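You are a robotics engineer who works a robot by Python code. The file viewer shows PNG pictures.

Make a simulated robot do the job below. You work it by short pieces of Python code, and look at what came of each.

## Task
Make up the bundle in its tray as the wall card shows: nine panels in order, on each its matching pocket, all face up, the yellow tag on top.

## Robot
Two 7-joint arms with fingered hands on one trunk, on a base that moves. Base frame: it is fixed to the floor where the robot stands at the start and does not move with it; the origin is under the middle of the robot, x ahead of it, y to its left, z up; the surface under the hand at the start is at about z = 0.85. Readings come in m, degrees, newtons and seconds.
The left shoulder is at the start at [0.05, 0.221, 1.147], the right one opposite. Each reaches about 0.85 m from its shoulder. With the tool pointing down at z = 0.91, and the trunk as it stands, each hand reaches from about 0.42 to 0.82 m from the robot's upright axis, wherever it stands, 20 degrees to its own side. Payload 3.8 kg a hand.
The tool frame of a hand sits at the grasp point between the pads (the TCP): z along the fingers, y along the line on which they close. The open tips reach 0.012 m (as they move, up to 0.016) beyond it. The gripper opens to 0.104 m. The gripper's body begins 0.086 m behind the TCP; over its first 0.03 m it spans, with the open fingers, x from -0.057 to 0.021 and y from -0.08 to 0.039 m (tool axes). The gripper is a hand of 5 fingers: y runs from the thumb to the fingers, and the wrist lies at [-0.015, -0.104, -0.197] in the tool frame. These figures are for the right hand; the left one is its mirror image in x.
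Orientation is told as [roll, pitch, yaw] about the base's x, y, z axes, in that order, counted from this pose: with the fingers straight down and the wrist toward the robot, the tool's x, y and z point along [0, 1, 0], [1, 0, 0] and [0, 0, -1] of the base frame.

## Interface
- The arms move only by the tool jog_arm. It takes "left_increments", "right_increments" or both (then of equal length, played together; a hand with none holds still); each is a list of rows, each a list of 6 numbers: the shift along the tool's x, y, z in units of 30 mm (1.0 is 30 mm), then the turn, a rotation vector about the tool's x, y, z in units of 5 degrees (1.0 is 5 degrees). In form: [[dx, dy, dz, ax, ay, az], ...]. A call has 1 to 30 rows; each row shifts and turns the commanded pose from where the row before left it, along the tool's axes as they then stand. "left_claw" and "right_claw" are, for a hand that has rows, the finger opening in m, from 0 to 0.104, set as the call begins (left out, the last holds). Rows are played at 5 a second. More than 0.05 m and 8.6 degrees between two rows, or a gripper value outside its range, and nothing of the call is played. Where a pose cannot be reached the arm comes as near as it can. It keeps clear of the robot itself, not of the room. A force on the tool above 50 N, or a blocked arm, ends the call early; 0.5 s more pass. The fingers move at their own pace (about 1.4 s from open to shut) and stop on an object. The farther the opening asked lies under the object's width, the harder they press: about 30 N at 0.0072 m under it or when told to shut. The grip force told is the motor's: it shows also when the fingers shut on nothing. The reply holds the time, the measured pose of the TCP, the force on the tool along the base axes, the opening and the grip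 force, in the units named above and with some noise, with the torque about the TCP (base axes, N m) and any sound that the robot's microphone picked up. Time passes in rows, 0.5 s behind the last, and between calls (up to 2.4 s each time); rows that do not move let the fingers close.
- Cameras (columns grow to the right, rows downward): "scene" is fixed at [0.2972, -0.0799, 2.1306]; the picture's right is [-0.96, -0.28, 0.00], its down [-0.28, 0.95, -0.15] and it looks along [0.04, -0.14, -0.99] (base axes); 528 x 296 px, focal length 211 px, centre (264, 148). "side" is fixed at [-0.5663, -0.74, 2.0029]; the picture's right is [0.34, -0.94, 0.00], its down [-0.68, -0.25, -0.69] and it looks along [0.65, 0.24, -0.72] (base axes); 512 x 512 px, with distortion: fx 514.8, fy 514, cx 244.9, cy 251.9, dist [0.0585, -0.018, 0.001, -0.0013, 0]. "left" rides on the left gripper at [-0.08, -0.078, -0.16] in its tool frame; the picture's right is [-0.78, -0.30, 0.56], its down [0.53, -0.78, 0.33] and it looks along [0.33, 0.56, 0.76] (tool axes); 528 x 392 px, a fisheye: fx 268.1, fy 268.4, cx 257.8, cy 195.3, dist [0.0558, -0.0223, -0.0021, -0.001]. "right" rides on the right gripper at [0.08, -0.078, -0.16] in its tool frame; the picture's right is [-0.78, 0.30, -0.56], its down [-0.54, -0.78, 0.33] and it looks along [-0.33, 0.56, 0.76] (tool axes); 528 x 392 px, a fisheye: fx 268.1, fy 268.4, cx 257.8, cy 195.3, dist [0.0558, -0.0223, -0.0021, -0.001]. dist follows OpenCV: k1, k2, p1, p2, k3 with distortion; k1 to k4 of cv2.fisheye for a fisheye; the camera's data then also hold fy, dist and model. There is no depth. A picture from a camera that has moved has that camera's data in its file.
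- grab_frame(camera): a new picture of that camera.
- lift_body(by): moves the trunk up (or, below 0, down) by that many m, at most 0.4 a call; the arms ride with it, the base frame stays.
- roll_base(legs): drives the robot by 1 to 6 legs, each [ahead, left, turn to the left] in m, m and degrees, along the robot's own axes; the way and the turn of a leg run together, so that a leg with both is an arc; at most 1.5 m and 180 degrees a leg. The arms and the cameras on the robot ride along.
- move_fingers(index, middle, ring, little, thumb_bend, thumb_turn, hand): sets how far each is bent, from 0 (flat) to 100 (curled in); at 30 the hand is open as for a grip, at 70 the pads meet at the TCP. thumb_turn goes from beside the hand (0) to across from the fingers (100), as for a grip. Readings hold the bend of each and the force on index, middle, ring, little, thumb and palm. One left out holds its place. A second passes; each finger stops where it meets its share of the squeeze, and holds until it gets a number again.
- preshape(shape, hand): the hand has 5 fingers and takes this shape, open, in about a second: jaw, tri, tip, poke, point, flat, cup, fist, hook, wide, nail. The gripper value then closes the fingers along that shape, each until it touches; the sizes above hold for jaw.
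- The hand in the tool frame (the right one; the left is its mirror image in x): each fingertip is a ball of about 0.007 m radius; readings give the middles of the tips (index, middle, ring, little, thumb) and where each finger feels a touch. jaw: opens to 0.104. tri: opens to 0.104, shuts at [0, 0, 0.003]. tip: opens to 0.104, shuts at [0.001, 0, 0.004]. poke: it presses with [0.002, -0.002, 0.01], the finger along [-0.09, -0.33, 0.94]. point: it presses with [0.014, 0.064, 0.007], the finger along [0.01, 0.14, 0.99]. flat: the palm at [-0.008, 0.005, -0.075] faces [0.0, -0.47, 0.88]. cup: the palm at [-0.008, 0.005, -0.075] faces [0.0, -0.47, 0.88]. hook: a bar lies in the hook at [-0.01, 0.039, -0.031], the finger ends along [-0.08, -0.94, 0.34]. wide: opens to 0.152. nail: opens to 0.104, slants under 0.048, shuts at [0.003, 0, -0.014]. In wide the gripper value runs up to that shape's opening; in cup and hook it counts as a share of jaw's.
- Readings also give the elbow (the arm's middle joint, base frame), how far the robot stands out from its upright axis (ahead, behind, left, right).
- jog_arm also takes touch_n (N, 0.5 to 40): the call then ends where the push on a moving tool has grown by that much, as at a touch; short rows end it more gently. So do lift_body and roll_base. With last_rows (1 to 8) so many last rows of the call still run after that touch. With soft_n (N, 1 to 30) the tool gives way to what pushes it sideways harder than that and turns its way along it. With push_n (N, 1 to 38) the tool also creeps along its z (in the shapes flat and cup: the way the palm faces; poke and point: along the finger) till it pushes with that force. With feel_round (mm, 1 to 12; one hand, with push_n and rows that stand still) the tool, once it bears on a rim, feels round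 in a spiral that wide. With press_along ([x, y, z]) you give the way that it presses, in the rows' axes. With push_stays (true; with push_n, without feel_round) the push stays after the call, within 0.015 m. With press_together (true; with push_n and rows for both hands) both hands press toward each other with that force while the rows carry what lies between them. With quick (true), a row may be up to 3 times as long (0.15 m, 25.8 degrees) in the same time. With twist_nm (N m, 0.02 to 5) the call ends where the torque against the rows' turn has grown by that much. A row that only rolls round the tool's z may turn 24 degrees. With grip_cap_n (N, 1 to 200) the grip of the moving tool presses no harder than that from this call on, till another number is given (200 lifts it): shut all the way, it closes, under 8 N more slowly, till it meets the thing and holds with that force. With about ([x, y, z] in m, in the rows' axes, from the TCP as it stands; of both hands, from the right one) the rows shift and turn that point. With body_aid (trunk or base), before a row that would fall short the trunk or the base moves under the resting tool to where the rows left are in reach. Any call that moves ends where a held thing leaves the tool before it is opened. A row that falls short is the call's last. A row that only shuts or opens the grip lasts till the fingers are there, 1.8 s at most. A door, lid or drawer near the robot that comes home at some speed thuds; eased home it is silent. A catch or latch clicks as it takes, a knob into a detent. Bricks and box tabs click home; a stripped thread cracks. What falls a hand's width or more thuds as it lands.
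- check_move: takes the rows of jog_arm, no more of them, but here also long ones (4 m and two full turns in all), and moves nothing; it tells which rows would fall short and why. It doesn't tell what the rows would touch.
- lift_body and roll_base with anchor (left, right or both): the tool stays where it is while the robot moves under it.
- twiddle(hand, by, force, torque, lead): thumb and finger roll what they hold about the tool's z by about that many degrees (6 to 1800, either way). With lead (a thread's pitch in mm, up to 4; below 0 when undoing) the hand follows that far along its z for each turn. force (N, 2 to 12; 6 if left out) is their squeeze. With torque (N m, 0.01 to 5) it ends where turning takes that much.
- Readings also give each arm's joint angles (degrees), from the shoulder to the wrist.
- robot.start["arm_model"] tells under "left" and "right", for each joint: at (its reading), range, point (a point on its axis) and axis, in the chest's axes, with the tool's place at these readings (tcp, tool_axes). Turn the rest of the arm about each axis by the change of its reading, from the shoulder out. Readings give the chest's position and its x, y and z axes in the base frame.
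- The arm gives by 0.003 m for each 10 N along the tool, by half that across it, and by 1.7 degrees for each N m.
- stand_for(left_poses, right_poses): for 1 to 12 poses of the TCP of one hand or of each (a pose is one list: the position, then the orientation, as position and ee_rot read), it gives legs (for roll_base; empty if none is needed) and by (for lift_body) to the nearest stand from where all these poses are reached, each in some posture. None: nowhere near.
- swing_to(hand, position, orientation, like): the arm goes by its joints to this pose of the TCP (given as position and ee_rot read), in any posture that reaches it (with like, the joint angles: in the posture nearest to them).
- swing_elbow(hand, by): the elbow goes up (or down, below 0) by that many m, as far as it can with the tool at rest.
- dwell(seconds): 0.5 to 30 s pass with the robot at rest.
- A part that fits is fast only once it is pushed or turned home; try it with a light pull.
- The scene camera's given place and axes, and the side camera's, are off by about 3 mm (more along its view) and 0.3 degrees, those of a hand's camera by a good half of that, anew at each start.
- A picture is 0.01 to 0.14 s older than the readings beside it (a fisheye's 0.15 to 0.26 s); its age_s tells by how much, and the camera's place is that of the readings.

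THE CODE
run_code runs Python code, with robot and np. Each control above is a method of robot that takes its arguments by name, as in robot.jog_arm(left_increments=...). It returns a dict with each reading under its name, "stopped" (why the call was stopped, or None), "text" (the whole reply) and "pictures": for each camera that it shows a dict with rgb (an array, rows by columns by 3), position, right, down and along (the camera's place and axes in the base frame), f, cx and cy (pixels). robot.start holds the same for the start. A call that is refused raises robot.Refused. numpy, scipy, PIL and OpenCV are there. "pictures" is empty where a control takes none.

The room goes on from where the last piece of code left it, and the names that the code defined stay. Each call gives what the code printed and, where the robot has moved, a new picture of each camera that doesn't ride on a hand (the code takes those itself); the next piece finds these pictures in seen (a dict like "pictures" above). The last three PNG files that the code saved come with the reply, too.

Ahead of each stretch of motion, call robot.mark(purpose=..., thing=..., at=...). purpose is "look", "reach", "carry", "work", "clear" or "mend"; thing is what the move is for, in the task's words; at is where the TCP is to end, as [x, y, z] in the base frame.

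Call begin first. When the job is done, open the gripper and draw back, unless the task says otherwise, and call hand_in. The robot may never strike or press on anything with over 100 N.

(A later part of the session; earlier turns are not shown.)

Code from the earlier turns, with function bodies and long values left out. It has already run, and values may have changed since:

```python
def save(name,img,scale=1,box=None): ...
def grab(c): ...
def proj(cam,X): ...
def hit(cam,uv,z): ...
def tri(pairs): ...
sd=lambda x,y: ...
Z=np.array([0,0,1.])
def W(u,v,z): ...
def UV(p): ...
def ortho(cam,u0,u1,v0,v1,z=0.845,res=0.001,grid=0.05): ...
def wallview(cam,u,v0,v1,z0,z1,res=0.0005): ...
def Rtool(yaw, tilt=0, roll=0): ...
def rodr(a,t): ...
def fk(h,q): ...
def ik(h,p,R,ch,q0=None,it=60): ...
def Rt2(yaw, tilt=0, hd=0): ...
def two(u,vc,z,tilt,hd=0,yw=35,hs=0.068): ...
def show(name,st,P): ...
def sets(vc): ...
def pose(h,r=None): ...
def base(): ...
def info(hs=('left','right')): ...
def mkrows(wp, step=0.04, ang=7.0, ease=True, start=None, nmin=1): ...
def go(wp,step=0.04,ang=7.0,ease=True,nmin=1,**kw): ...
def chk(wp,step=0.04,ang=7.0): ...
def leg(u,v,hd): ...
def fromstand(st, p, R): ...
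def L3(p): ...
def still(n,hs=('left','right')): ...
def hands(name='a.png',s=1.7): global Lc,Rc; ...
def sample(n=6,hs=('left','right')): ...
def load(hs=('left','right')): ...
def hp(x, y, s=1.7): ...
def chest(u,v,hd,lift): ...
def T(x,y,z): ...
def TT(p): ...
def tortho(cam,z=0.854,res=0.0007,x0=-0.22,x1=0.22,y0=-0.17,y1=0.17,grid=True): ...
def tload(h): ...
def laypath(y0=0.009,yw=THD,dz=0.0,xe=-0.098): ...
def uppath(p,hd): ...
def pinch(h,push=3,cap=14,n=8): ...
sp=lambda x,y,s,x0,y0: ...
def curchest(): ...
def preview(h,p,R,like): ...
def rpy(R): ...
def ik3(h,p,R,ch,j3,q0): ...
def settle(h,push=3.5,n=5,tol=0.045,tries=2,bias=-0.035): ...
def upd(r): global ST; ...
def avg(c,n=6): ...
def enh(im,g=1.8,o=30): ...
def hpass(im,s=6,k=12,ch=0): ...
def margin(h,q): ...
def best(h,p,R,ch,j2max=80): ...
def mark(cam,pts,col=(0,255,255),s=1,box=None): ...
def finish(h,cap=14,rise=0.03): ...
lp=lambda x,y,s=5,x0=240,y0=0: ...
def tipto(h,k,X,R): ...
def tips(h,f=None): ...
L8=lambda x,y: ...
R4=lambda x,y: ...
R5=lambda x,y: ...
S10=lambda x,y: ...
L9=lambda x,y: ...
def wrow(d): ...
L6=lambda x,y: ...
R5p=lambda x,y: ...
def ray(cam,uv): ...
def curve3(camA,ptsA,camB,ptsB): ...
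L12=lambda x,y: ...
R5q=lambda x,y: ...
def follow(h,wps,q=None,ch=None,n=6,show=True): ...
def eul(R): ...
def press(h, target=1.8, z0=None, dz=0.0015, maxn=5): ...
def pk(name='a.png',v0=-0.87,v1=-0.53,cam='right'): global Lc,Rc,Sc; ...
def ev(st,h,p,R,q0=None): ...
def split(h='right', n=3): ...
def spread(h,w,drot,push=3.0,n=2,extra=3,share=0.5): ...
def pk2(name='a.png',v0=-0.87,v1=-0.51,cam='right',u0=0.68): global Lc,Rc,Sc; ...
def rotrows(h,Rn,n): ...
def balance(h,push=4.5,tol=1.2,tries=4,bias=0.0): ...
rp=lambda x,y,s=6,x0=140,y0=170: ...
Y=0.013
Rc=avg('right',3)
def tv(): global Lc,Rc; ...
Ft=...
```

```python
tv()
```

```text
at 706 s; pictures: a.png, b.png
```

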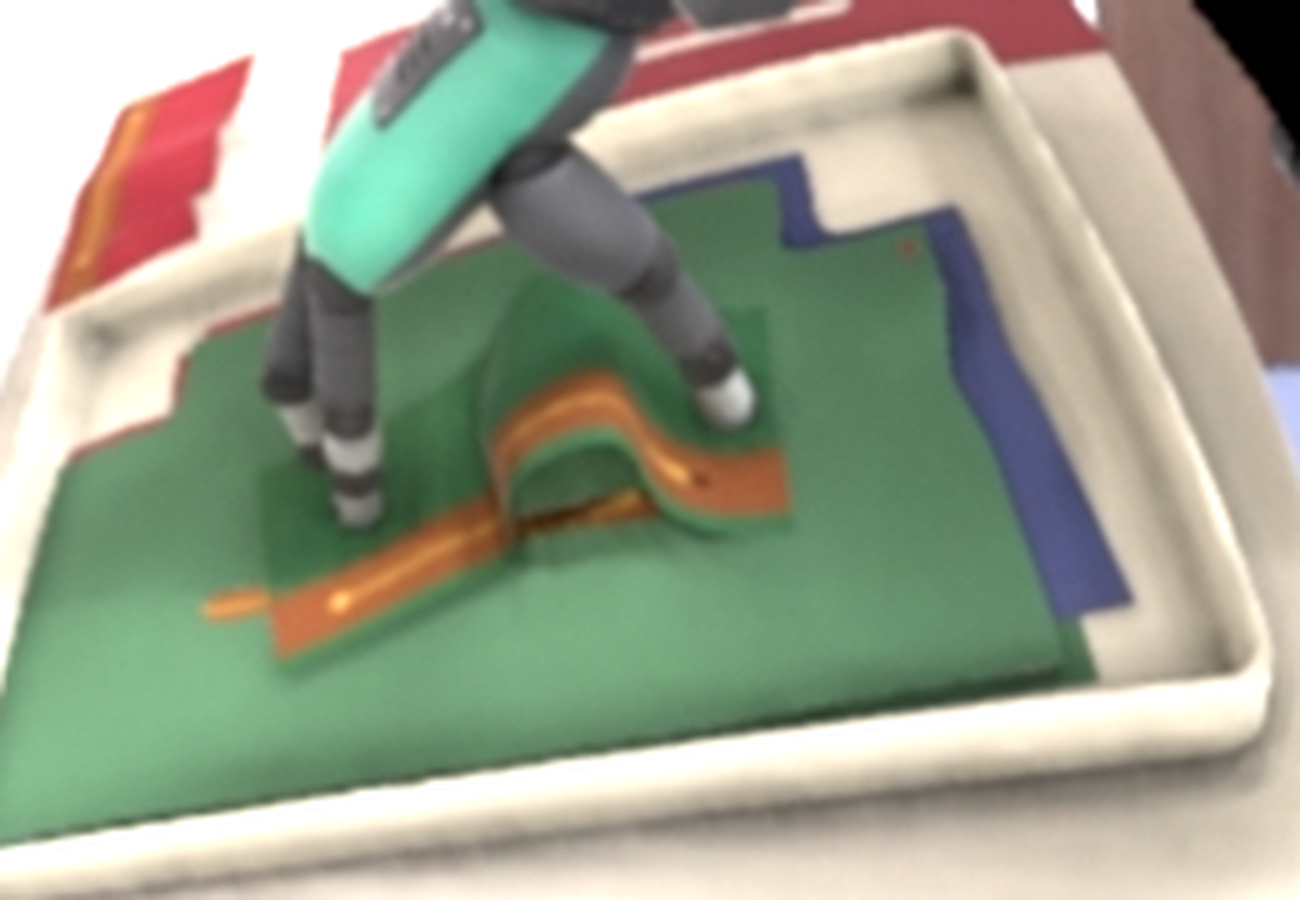

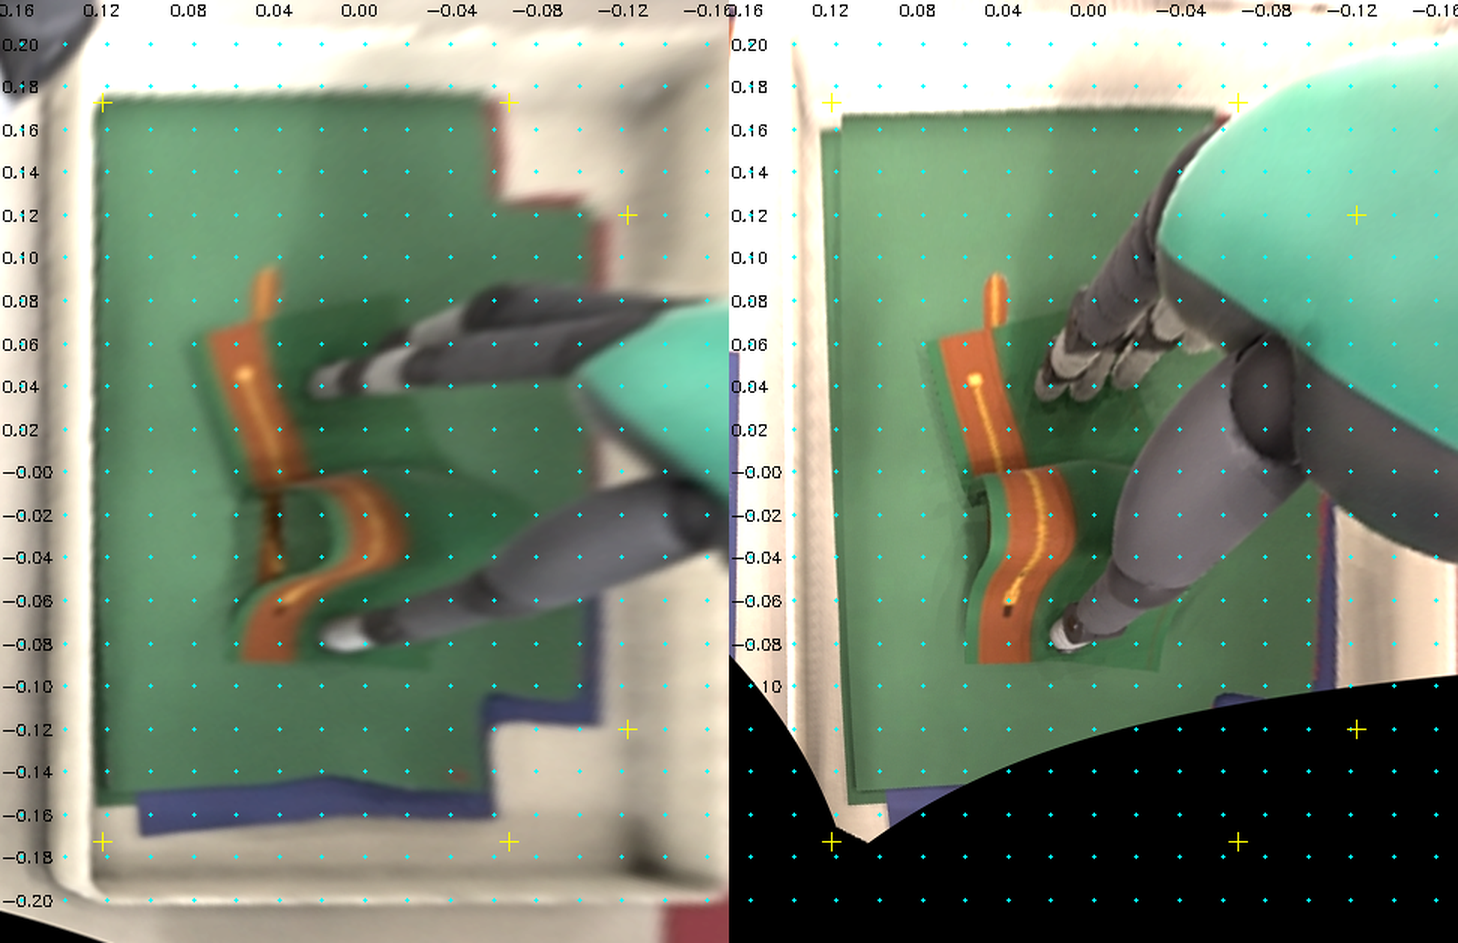

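```python
upd(robot.jog_arm(right_increments=[[0,0,0.02,-0.3,0,0]]*2+[[0]*6]*1,about=[0,-0.06,0.01],push_n=1.5));split()
Lc=avg('left',3);save('c.png',enh(Lc['rgb'],1.8,0),5,(260,0,520,180))
```

```text
F 3.00 tx 0.125 thumb 2.62 fingers 0.38 Fuv [0.19 0.08] w 0.0924 tips [[np.float64(0.6161), np.float64(-0.1482), np.float64(0.8721)], [np.float64(0.6193), np.float64(-0.165), np.float64(0.8767)], [np.float64(0.501), np.float64(-0.1484), np.float64(0.8668)]]
at 709 s; pictures: scene, side, c.png
```

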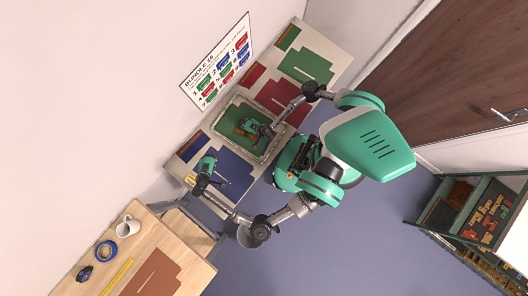

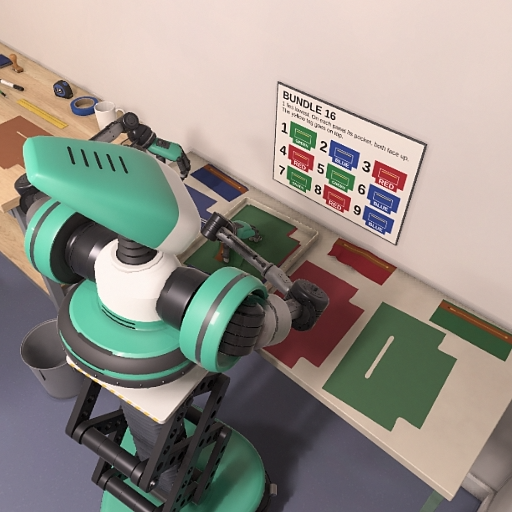

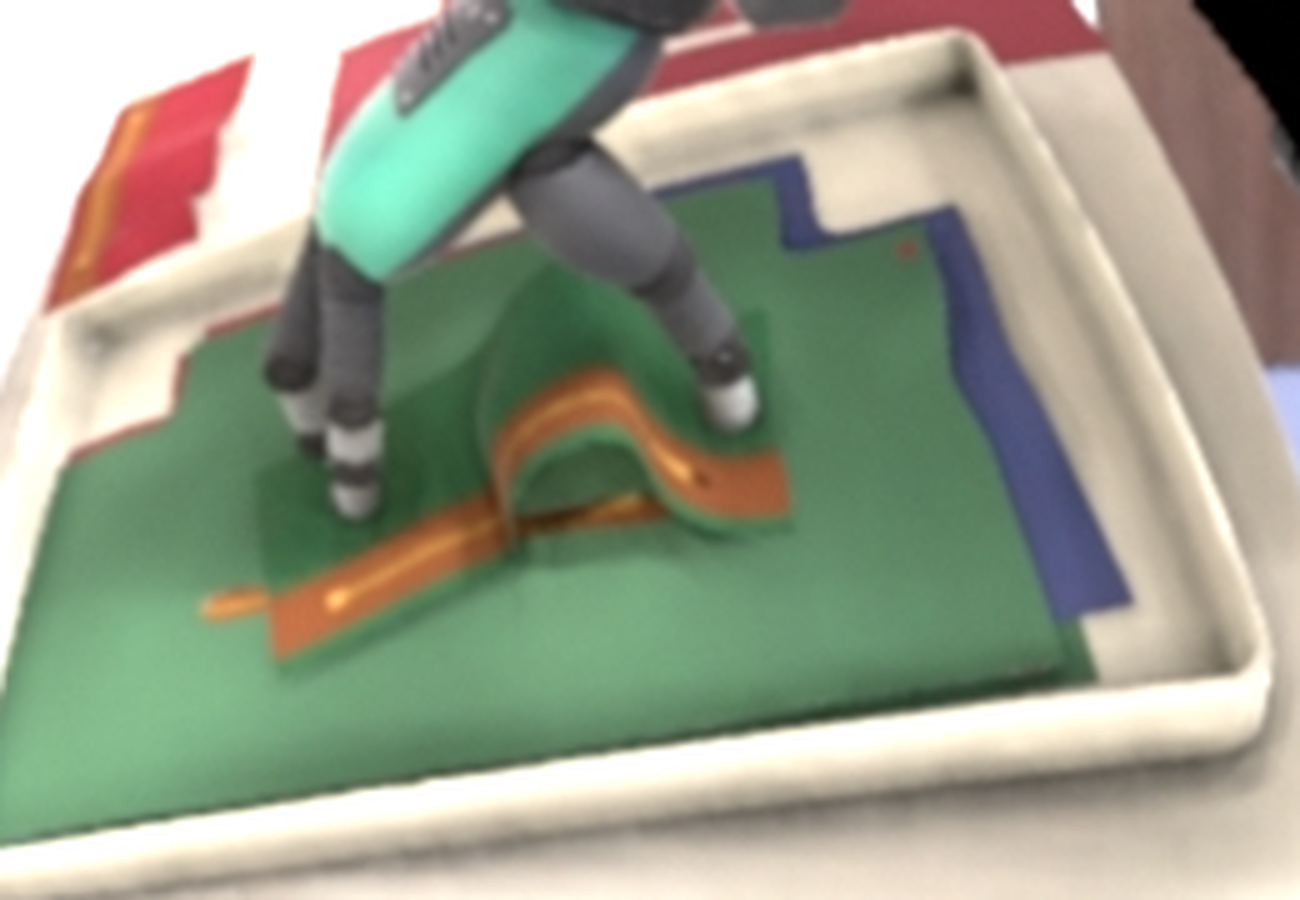

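```python
robot.mark(purpose='work',thing='green pocket: smooth it flat',at=[float(x) for x in T(-0.005,0.014,0.872)])
p,R=pose('right')
upd(robot.jog_arm(right_increments=[list(R.T@(0.011*Z)/0.03)+[0.6,0,0]]))
go({'right':[(T(-0.027,0.0135,0.882),Rtool(6,1.8,0))]},step=0.003,nmin=3,right_claw=0.058)
press('right',3.2,z0=0.8715);split();info(['right'])
Lc=avg('left',3);save('c.png',enh(Lc['rgb'],1.8,0),5,(260,0,520,180))
```

```text
press z 0.8716 F 4.56 tx 0.134
  F 4.58 tx 0.134 thumb 4.11 fingers 0.47 Fuv [ 0.5  -0.21] w 0.0573 tips [[np.float64(0.5901), np.float64(-0.1516), np.float64(0.8691)], [np.float64(0.59), np.float64(-0.1682), np.float64(0.872)], [np.float64(0.5162), np.float64(-0.1485), np.float64(0.8675)]]
t 712.7 base [ 0.099 -0.285  9.1  ] chest [-0.0239, -0.3015, 1.2129] [0.9708, -0.2268, -0.0783]
right uvz [ 0.5527 -0.1445  0.8716] rot [-0.2 -1.5  5.9] F [-0.2, -0.2, 4.9] w 0.0573 g 0.1 ff [0.1, 0.0, 0.0, 0.0, 0.1, 0.1] q [ 57  12 -76  97  16 -91  78] el [ 0.4  -0.5   1.04]
at 713 s; pictures: scene, side, c.png
```

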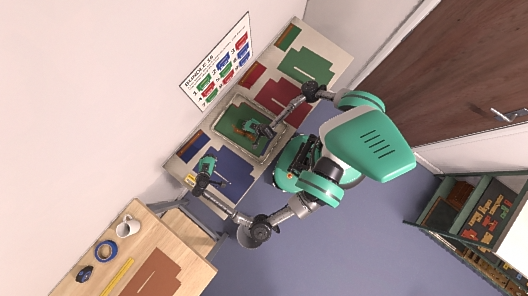

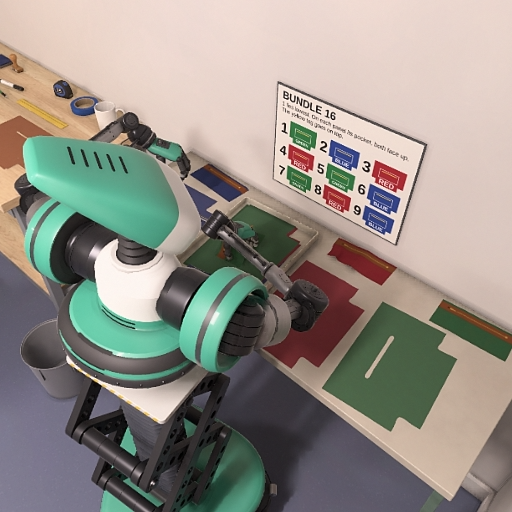

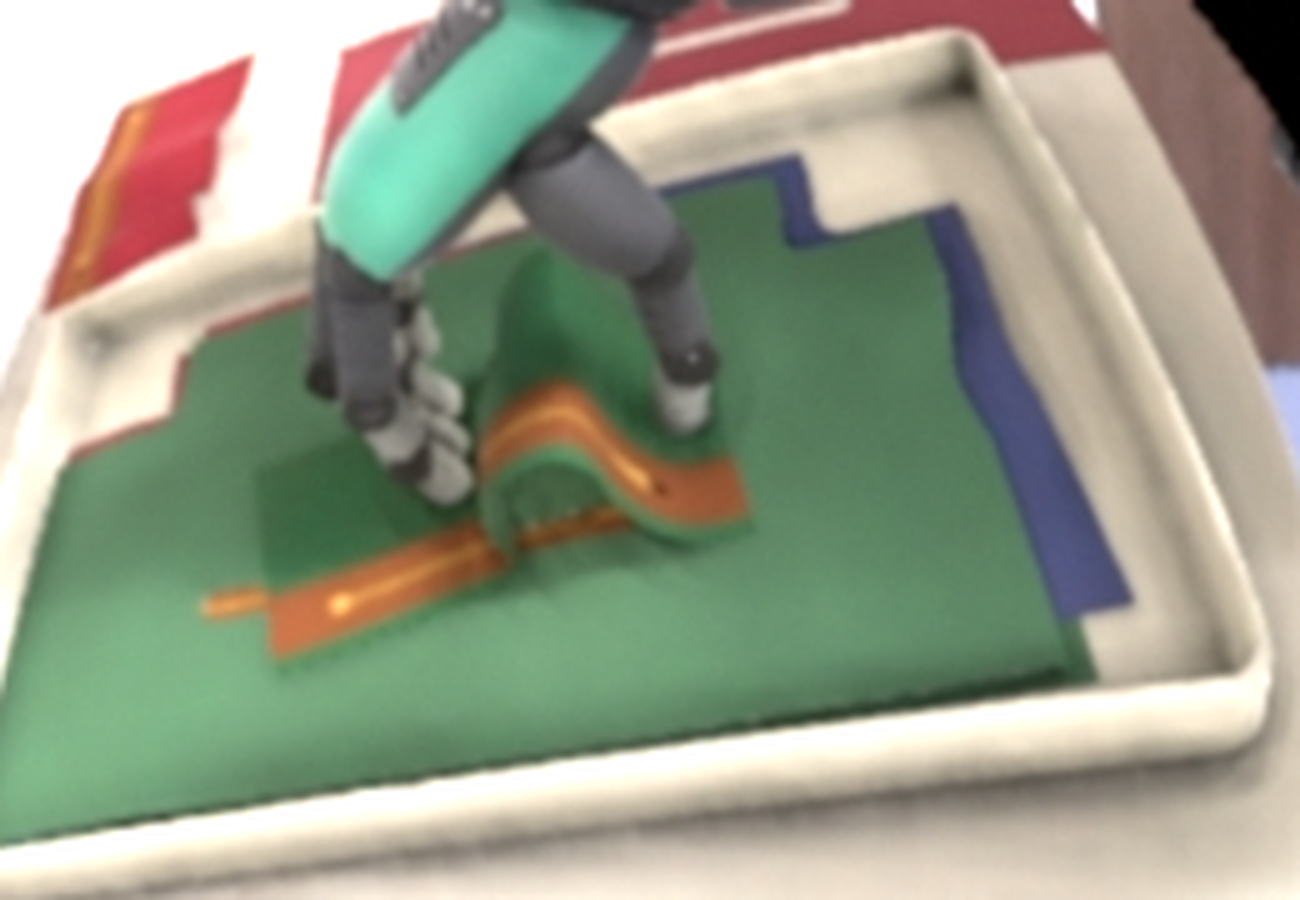

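```python
upd(robot.jog_arm(right_increments=[[0,0,0,0.24,0,0]]+[[0]*6]*2));Ft,Ff=split()
p,R=pose('right');d=R[:,1].copy();d[2]=0;d=R.T@d/np.linalg.norm(d)*0.0115/3/0.03
upd(robot.jog_arm(right_increments=[[d[0],d[1],d[2]+0.004,0.02,0,0]]*3+[[0]*6]*2,right_claw=0.104));split();info(['right'])
```

```text
F 3.75 tx -0.008 thumb 1.75 fingers 2.00 Fuv [0.34 0.62] w 0.0604 tips [[np.float64(0.59), np.float64(-0.1518), np.float64(0.8687)], [np.float64(0.59), np.float64(-0.1684), np.float64(0.8715)], [np.float64(0.5159), np.float64(-0.1493), np.float64(0.8675)]]
  F 1.11 tx -0.078 thumb -0.09 fingers 1.20 Fuv [ 0.5  -0.04] w 0.098 tips [[np.float64(0.6253), np.float64(-0.1486), np.float64(0.8684)], [np.float64(0.6258), np.float64(-0.1658), np.float64(0.8719)], [np.float64(0.5039), np.float64(-0.1507), np.float64(0.8697)]]
t 715.2 base [ 0.099 -0.285  9.1  ] chest [-0.0236, -0.3015, 1.2129] [0.9708, -0.2268, -0.0786]
right uvz [ 0.5634 -0.1444  0.8707] rot [ 0.2 -0.5  6.1] F [0.4, -0.2, 2.8] w 0.098 g 0.1 ff [0.1, 0.0, 0.0, 0.0, 0.1, 0.0] q [ 57  12 -75  95  17 -89  76] el [ 0.4  -0.5   1.04]
at 715 s; pictures: scene, side
```

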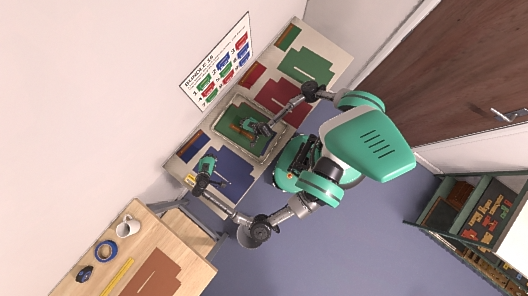

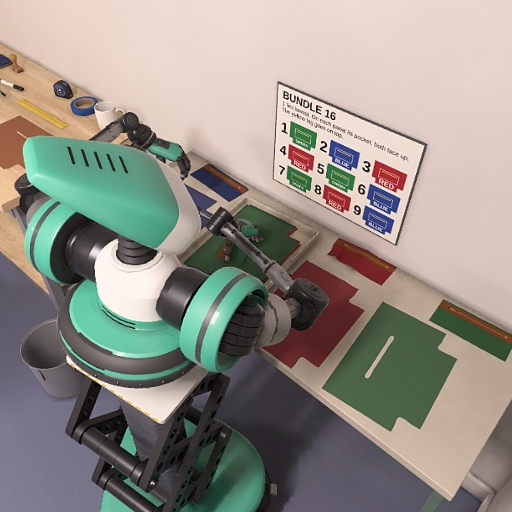

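```python
tv()
```

```text
at 716 s; pictures: a.png, b.png
```

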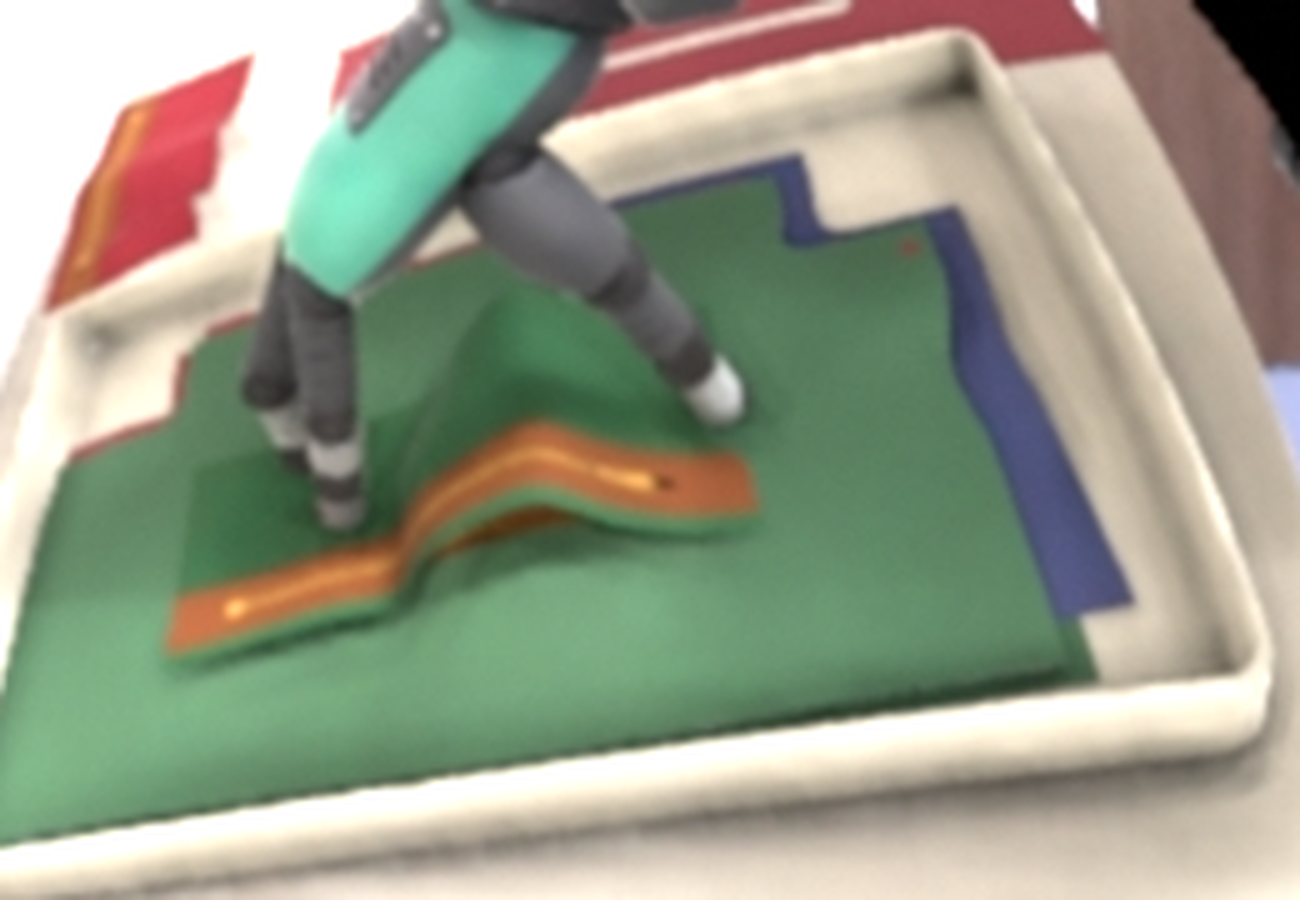

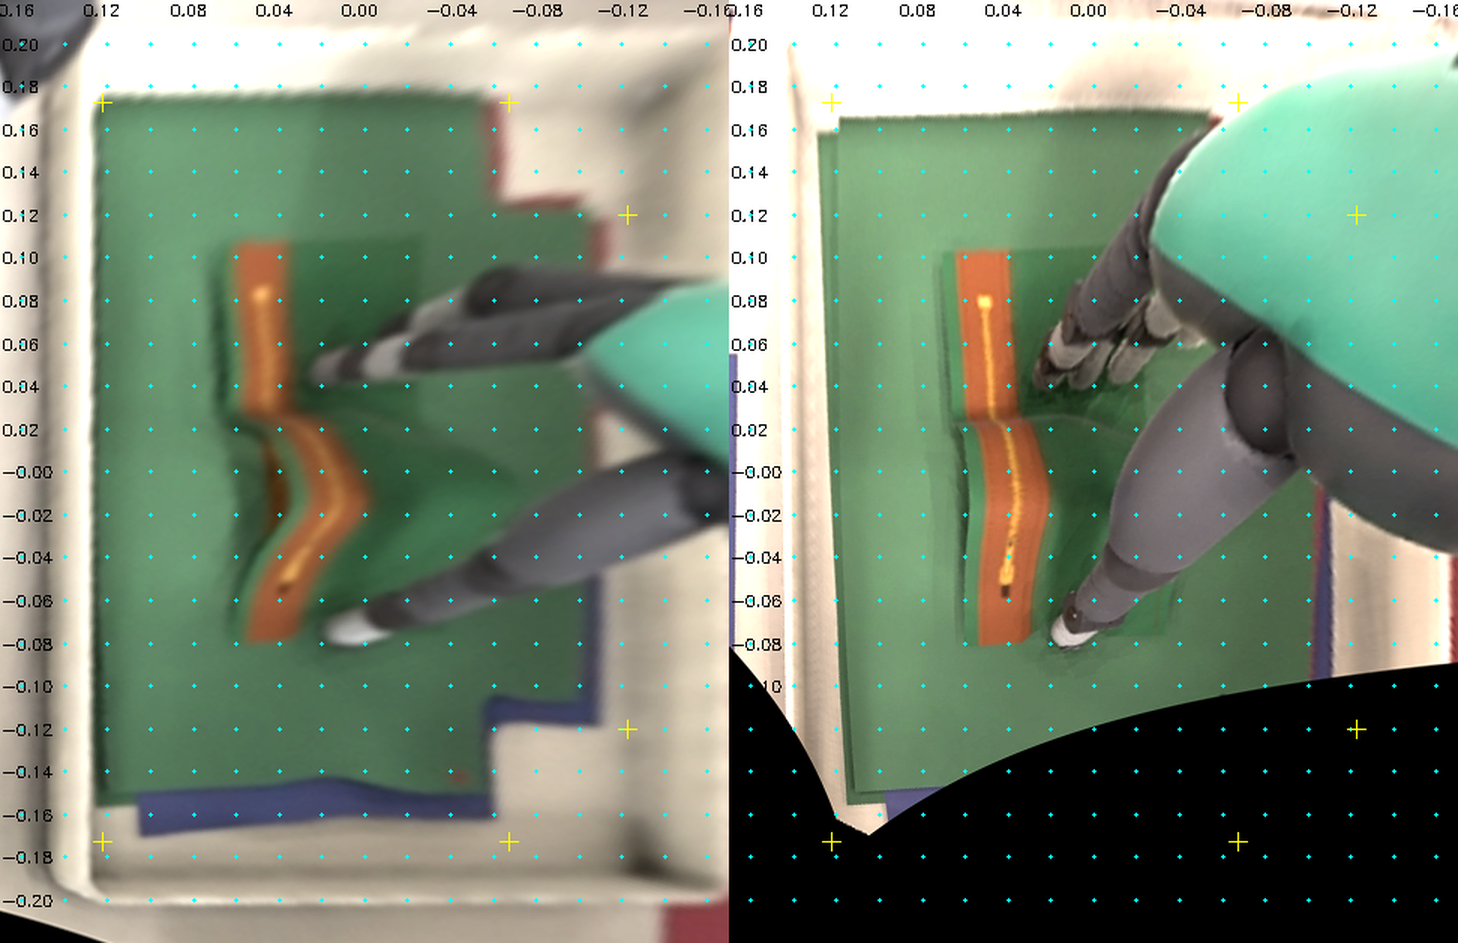

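```python
p,R=pose('right')
go({'right':[(T(-0.016,0.0135,0.892),Rtool(6,0.8,0))]},step=0.012,ease=False)
go({'right':[(T(-0.014,0.016,0.908),Rtool(6,0.8,0))]},step=0.004,ease=False,right_claw=0.022)
go({'right':[(T(-0.013,0.016,0.880),Rtool(6,0.8,0))]},step=0.008)
press('right',2.0,z0=0.873);split()
go({'right':[(T(-0.013,0.014,0.93),Rtool(6,0.8,0))]},step=0.02)
```

```text
press z 0.8735 F 1.33 tx 0.015
  F 1.34 tx 0.015 thumb 1.06 fingers 0.28 Fuv [0.25 0.13] w 0.0208 tips [[np.float64(0.5848), np.float64(-0.1498), np.float64(0.8698)], [np.float64(0.5872), np.float64(-0.1665), np.float64(0.8744)], [np.float64(0.5465), np.float64(-0.1424), np.float64(0.8703)]]
at 722 s; pictures: scene, side
```

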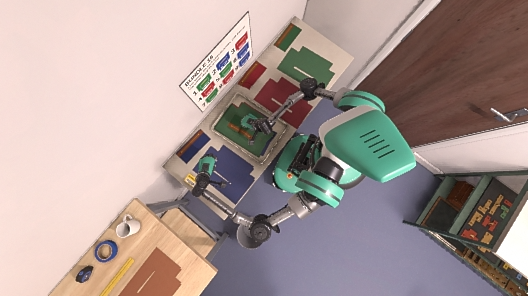

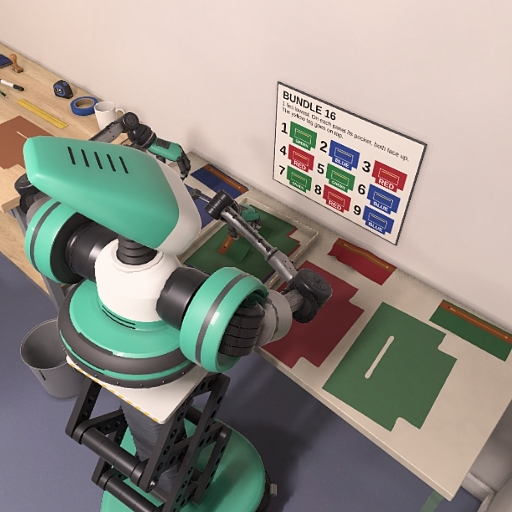

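```python
tv()
Sc=avg('side',4);Tc=avg('scene',6)
save('c.png',np.hstack([enh(ortho(Lc,0.30,0.85,-0.05,0.40,0.853,0.0008,0.05),1.5,0),enh(ortho(Tc,0.30,0.85,-0.05,0.40,0.853,0.0008,0.05),1.3,0),enh(ortho(Rc,0.30,0.85,-0.05,0.40,0.853,0.0008,0.05),1.5,0)]))
```

```text
at 722 s; pictures: a.png, b.png, c.png
```

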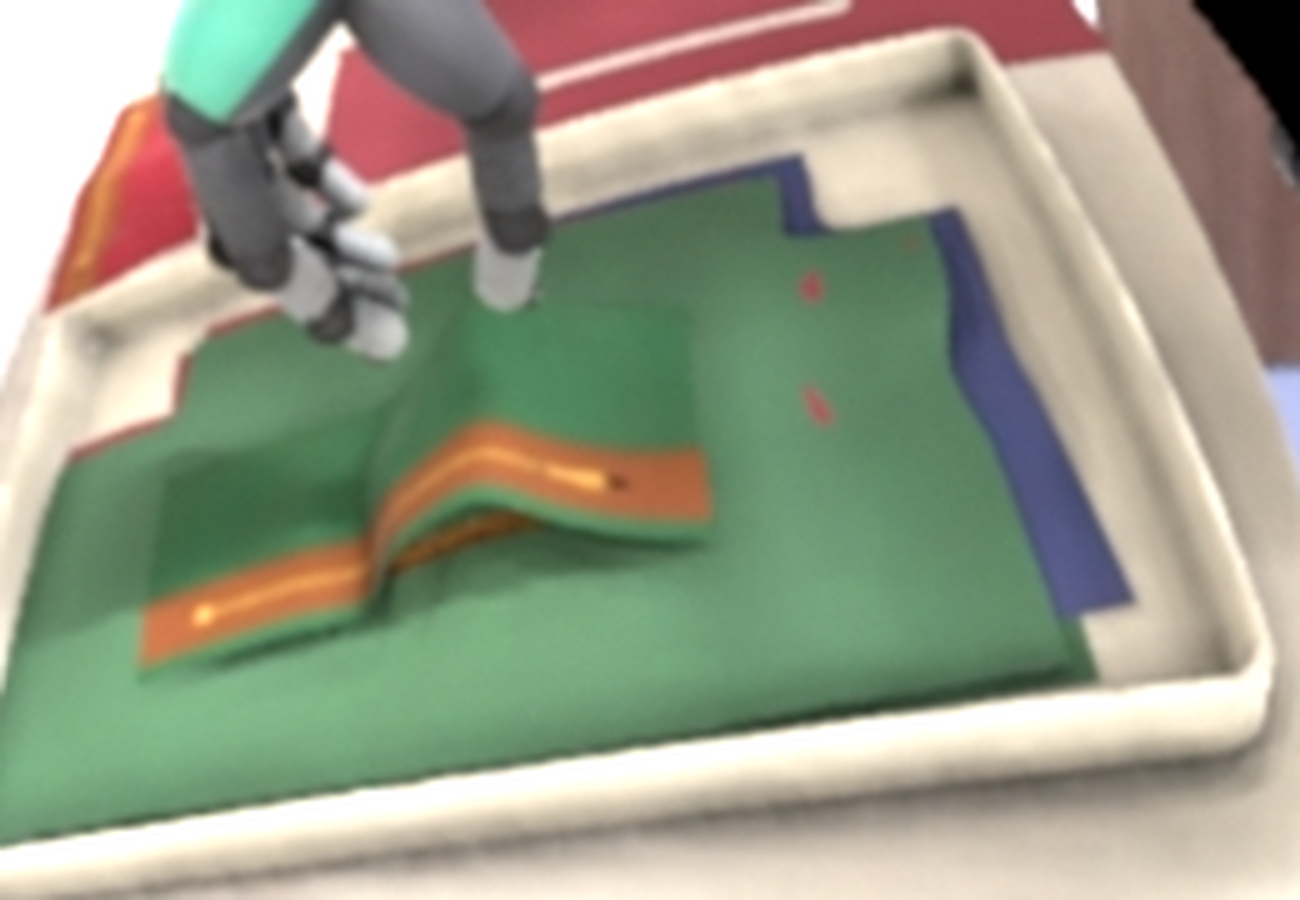

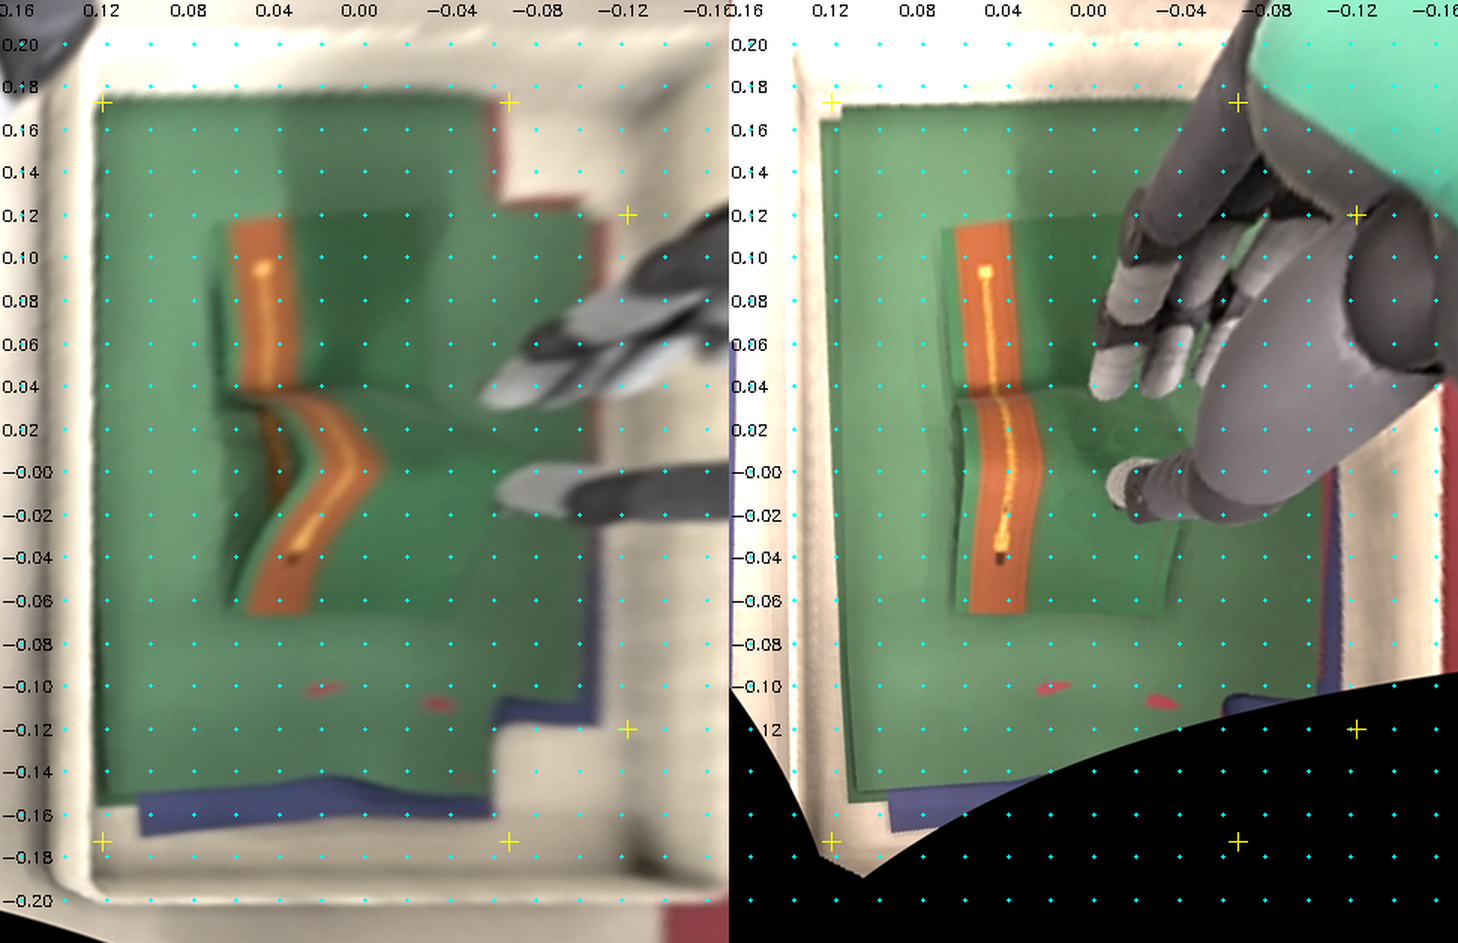

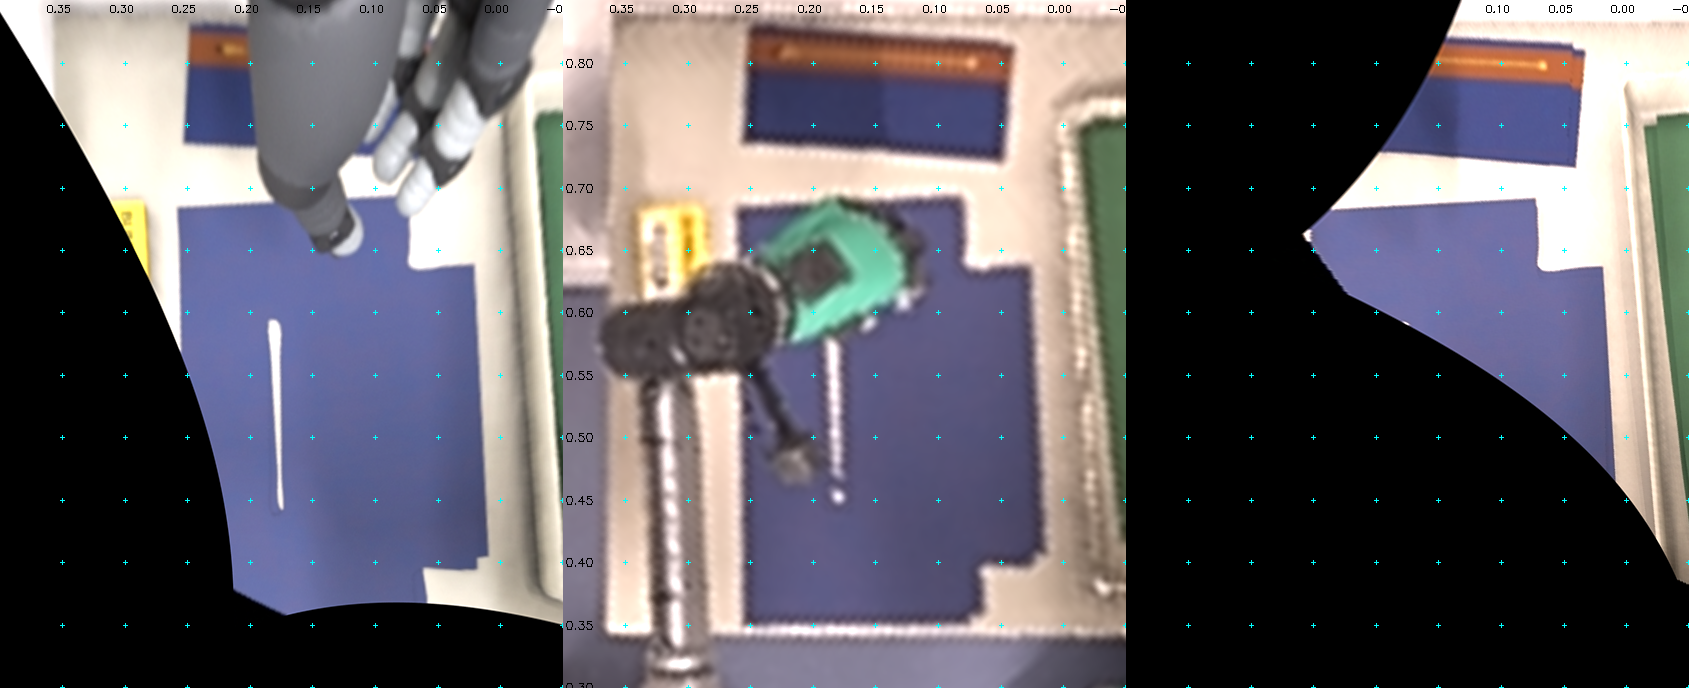

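```python
go({'right':[(T(-0.005,0.016,0.905),Rtool(6,0.6,0)),(T(-0.003,0.016,0.882),Rtool(6,0.6,0))]},step=0.008,right_claw=0.08)
press('right',3.5,z0=0.8712);Ft,Ff=split()
if abs(Ft-Ff)>1.6:
    upd(robot.jog_arm(right_increments=[[0,0,0,0.2*(Ft-Ff)/5,0,0]]+[[0]*6]*2));Ft,Ff=split()
p,R=pose('right');d=R[:,1].copy();d[2]=0;d=R.T@d/np.linalg.norm(d)*(-0.011)/2/0.03
upd(robot.jog_arm(right_increments=[[d[0],d[1],d[2]+0.022,-0.02,0,0]]*2+[[0]*6]*3,right_claw=0.104));split()
```

```text
press z 0.8722 F 3.21 tx 0.046
  F 3.21 tx 0.046 thumb 2.10 fingers 1.11 Fuv [ 0.   -0.38] w 0.0816 tips [[np.float64(0.6247), np.float64(-0.147), np.float64(0.8685)], [np.float64(0.6248), np.float64(-0.1641), np.float64(0.8718)], [np.float64(0.5303), np.float64(-0.1461), np.float64(0.8676)]]
  F 2.67 tx -0.098 thumb 0.57 fingers 2.10 Fuv [-0.88  0.22] w 0.1015 tips [[np.float64(0.6294), np.float64(-0.1473), np.float64(0.8671)], [np.float64(0.6287), np.float64(-0.1645), np.float64(0.8705)], [np.float64(0.5073), np.float64(-0.1485), np.float64(0.8671)]]
at 728 s; pictures: scene, side
```

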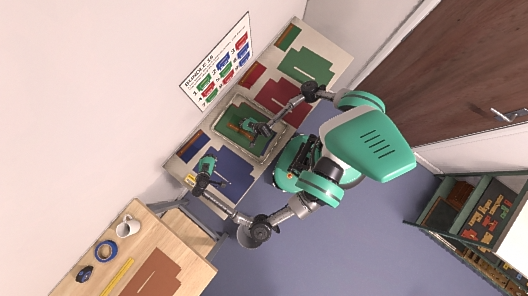

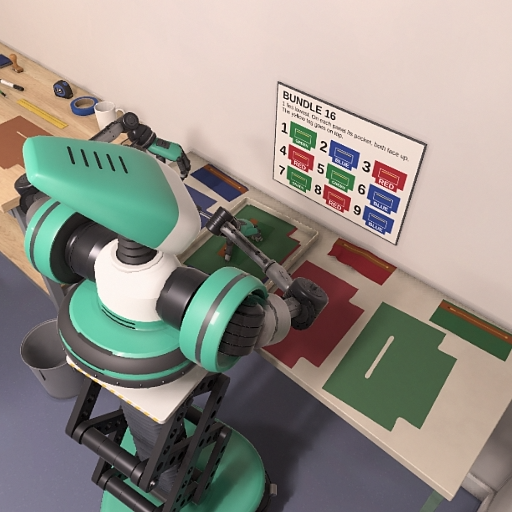

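```python
tv()
```

```text
at 728 s; pictures: a.png, b.png
```

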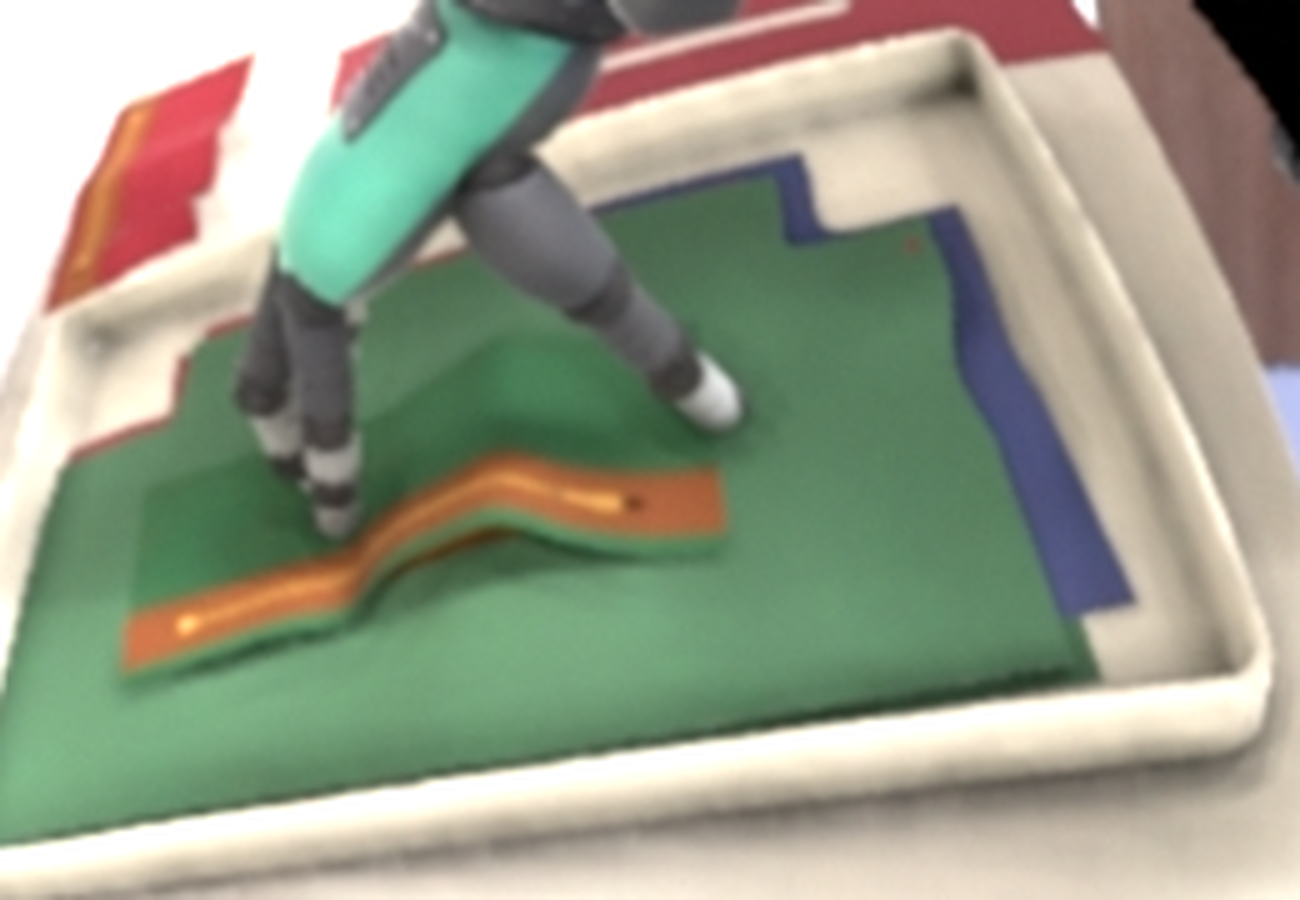

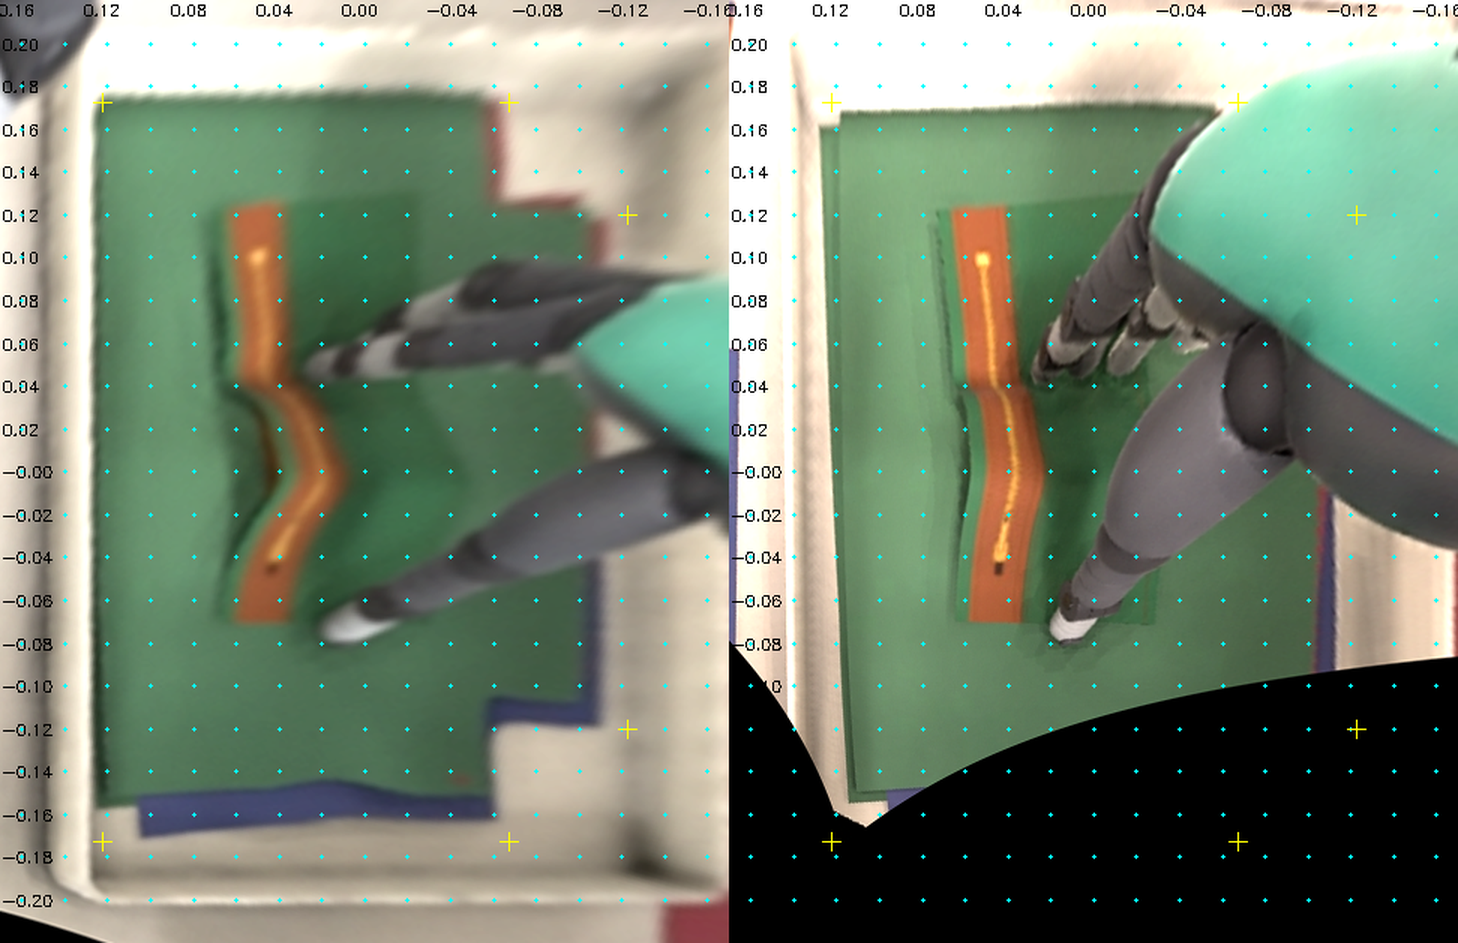

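```python
save('a.png',enh(ortho(Lc,0.33,0.72,-0.02,0.30,0.853,0.0004,0.05),2.6,10))
save('b.png',enh(ortho(Tc,0.30,0.72,-0.02,0.30,0.853,0.0005,0.05),1.6,0))
pv=W(0.61,-0.44,0.99);Rv=Rtool(60,8,0)
follow('right',[(T(-0.01,0.0,0.93),Rtool(8,1,0)),(W(0.60,-0.30,0.99),Rtool(35,6,0)),(pv,Rv)])
hd=2.5
pp=W(0.430,0.150,0.8645)
follow('left',[(W(0.48,0.15,0.95),Rtool(-20,4,0)),(pp+0.03*Z,Rtool(hd,0.5,0)),(pp,Rtool(hd,0.5,0))]+uppath(pp,hd)+[(T(0.125,0.008,1.18),Rtool(4,20,0))])
```

```text
[ 0.57  -0.158  0.93 ] [ 62.  15. -71. 101.  23. -94.  72.] 0.0001
[ 0.6  -0.3   0.99] [ 60.  50. -59. 120.  48. -68.  38.] 0.0
[ 0.61 -0.44  0.99] [ 54.  75. -52. 111.  97. -50. -24.] 0.0
[0.48 0.15 0.95] [ 35.  97. -47. 113. 102. -33. -19.] 0.0001
[0.43  0.15  0.895] [ 31. 103. -55. 125.  55. -27.  42.] 0.0
[0.43  0.15  0.864] [ 30.  99. -58. 122.  48. -26.  46.] 0.0001
[0.492 0.153 1.   ] [ 37. 104. -44. 124.  67. -32.  36.] 0.0
[0.567 0.156 1.09 ] [ 43.  87. -31. 114.  70. -48.  26.] 0.0
[0.625 0.159 1.17 ] [ 60.  66. -30. 100.  64. -65.  17.] 0.0
[ 0.704 -0.14   1.18 ] [ 80.  24. -52.  95.  32. -85.  46.] 0.0
at 728 s; pictures: a.png, b.png
```

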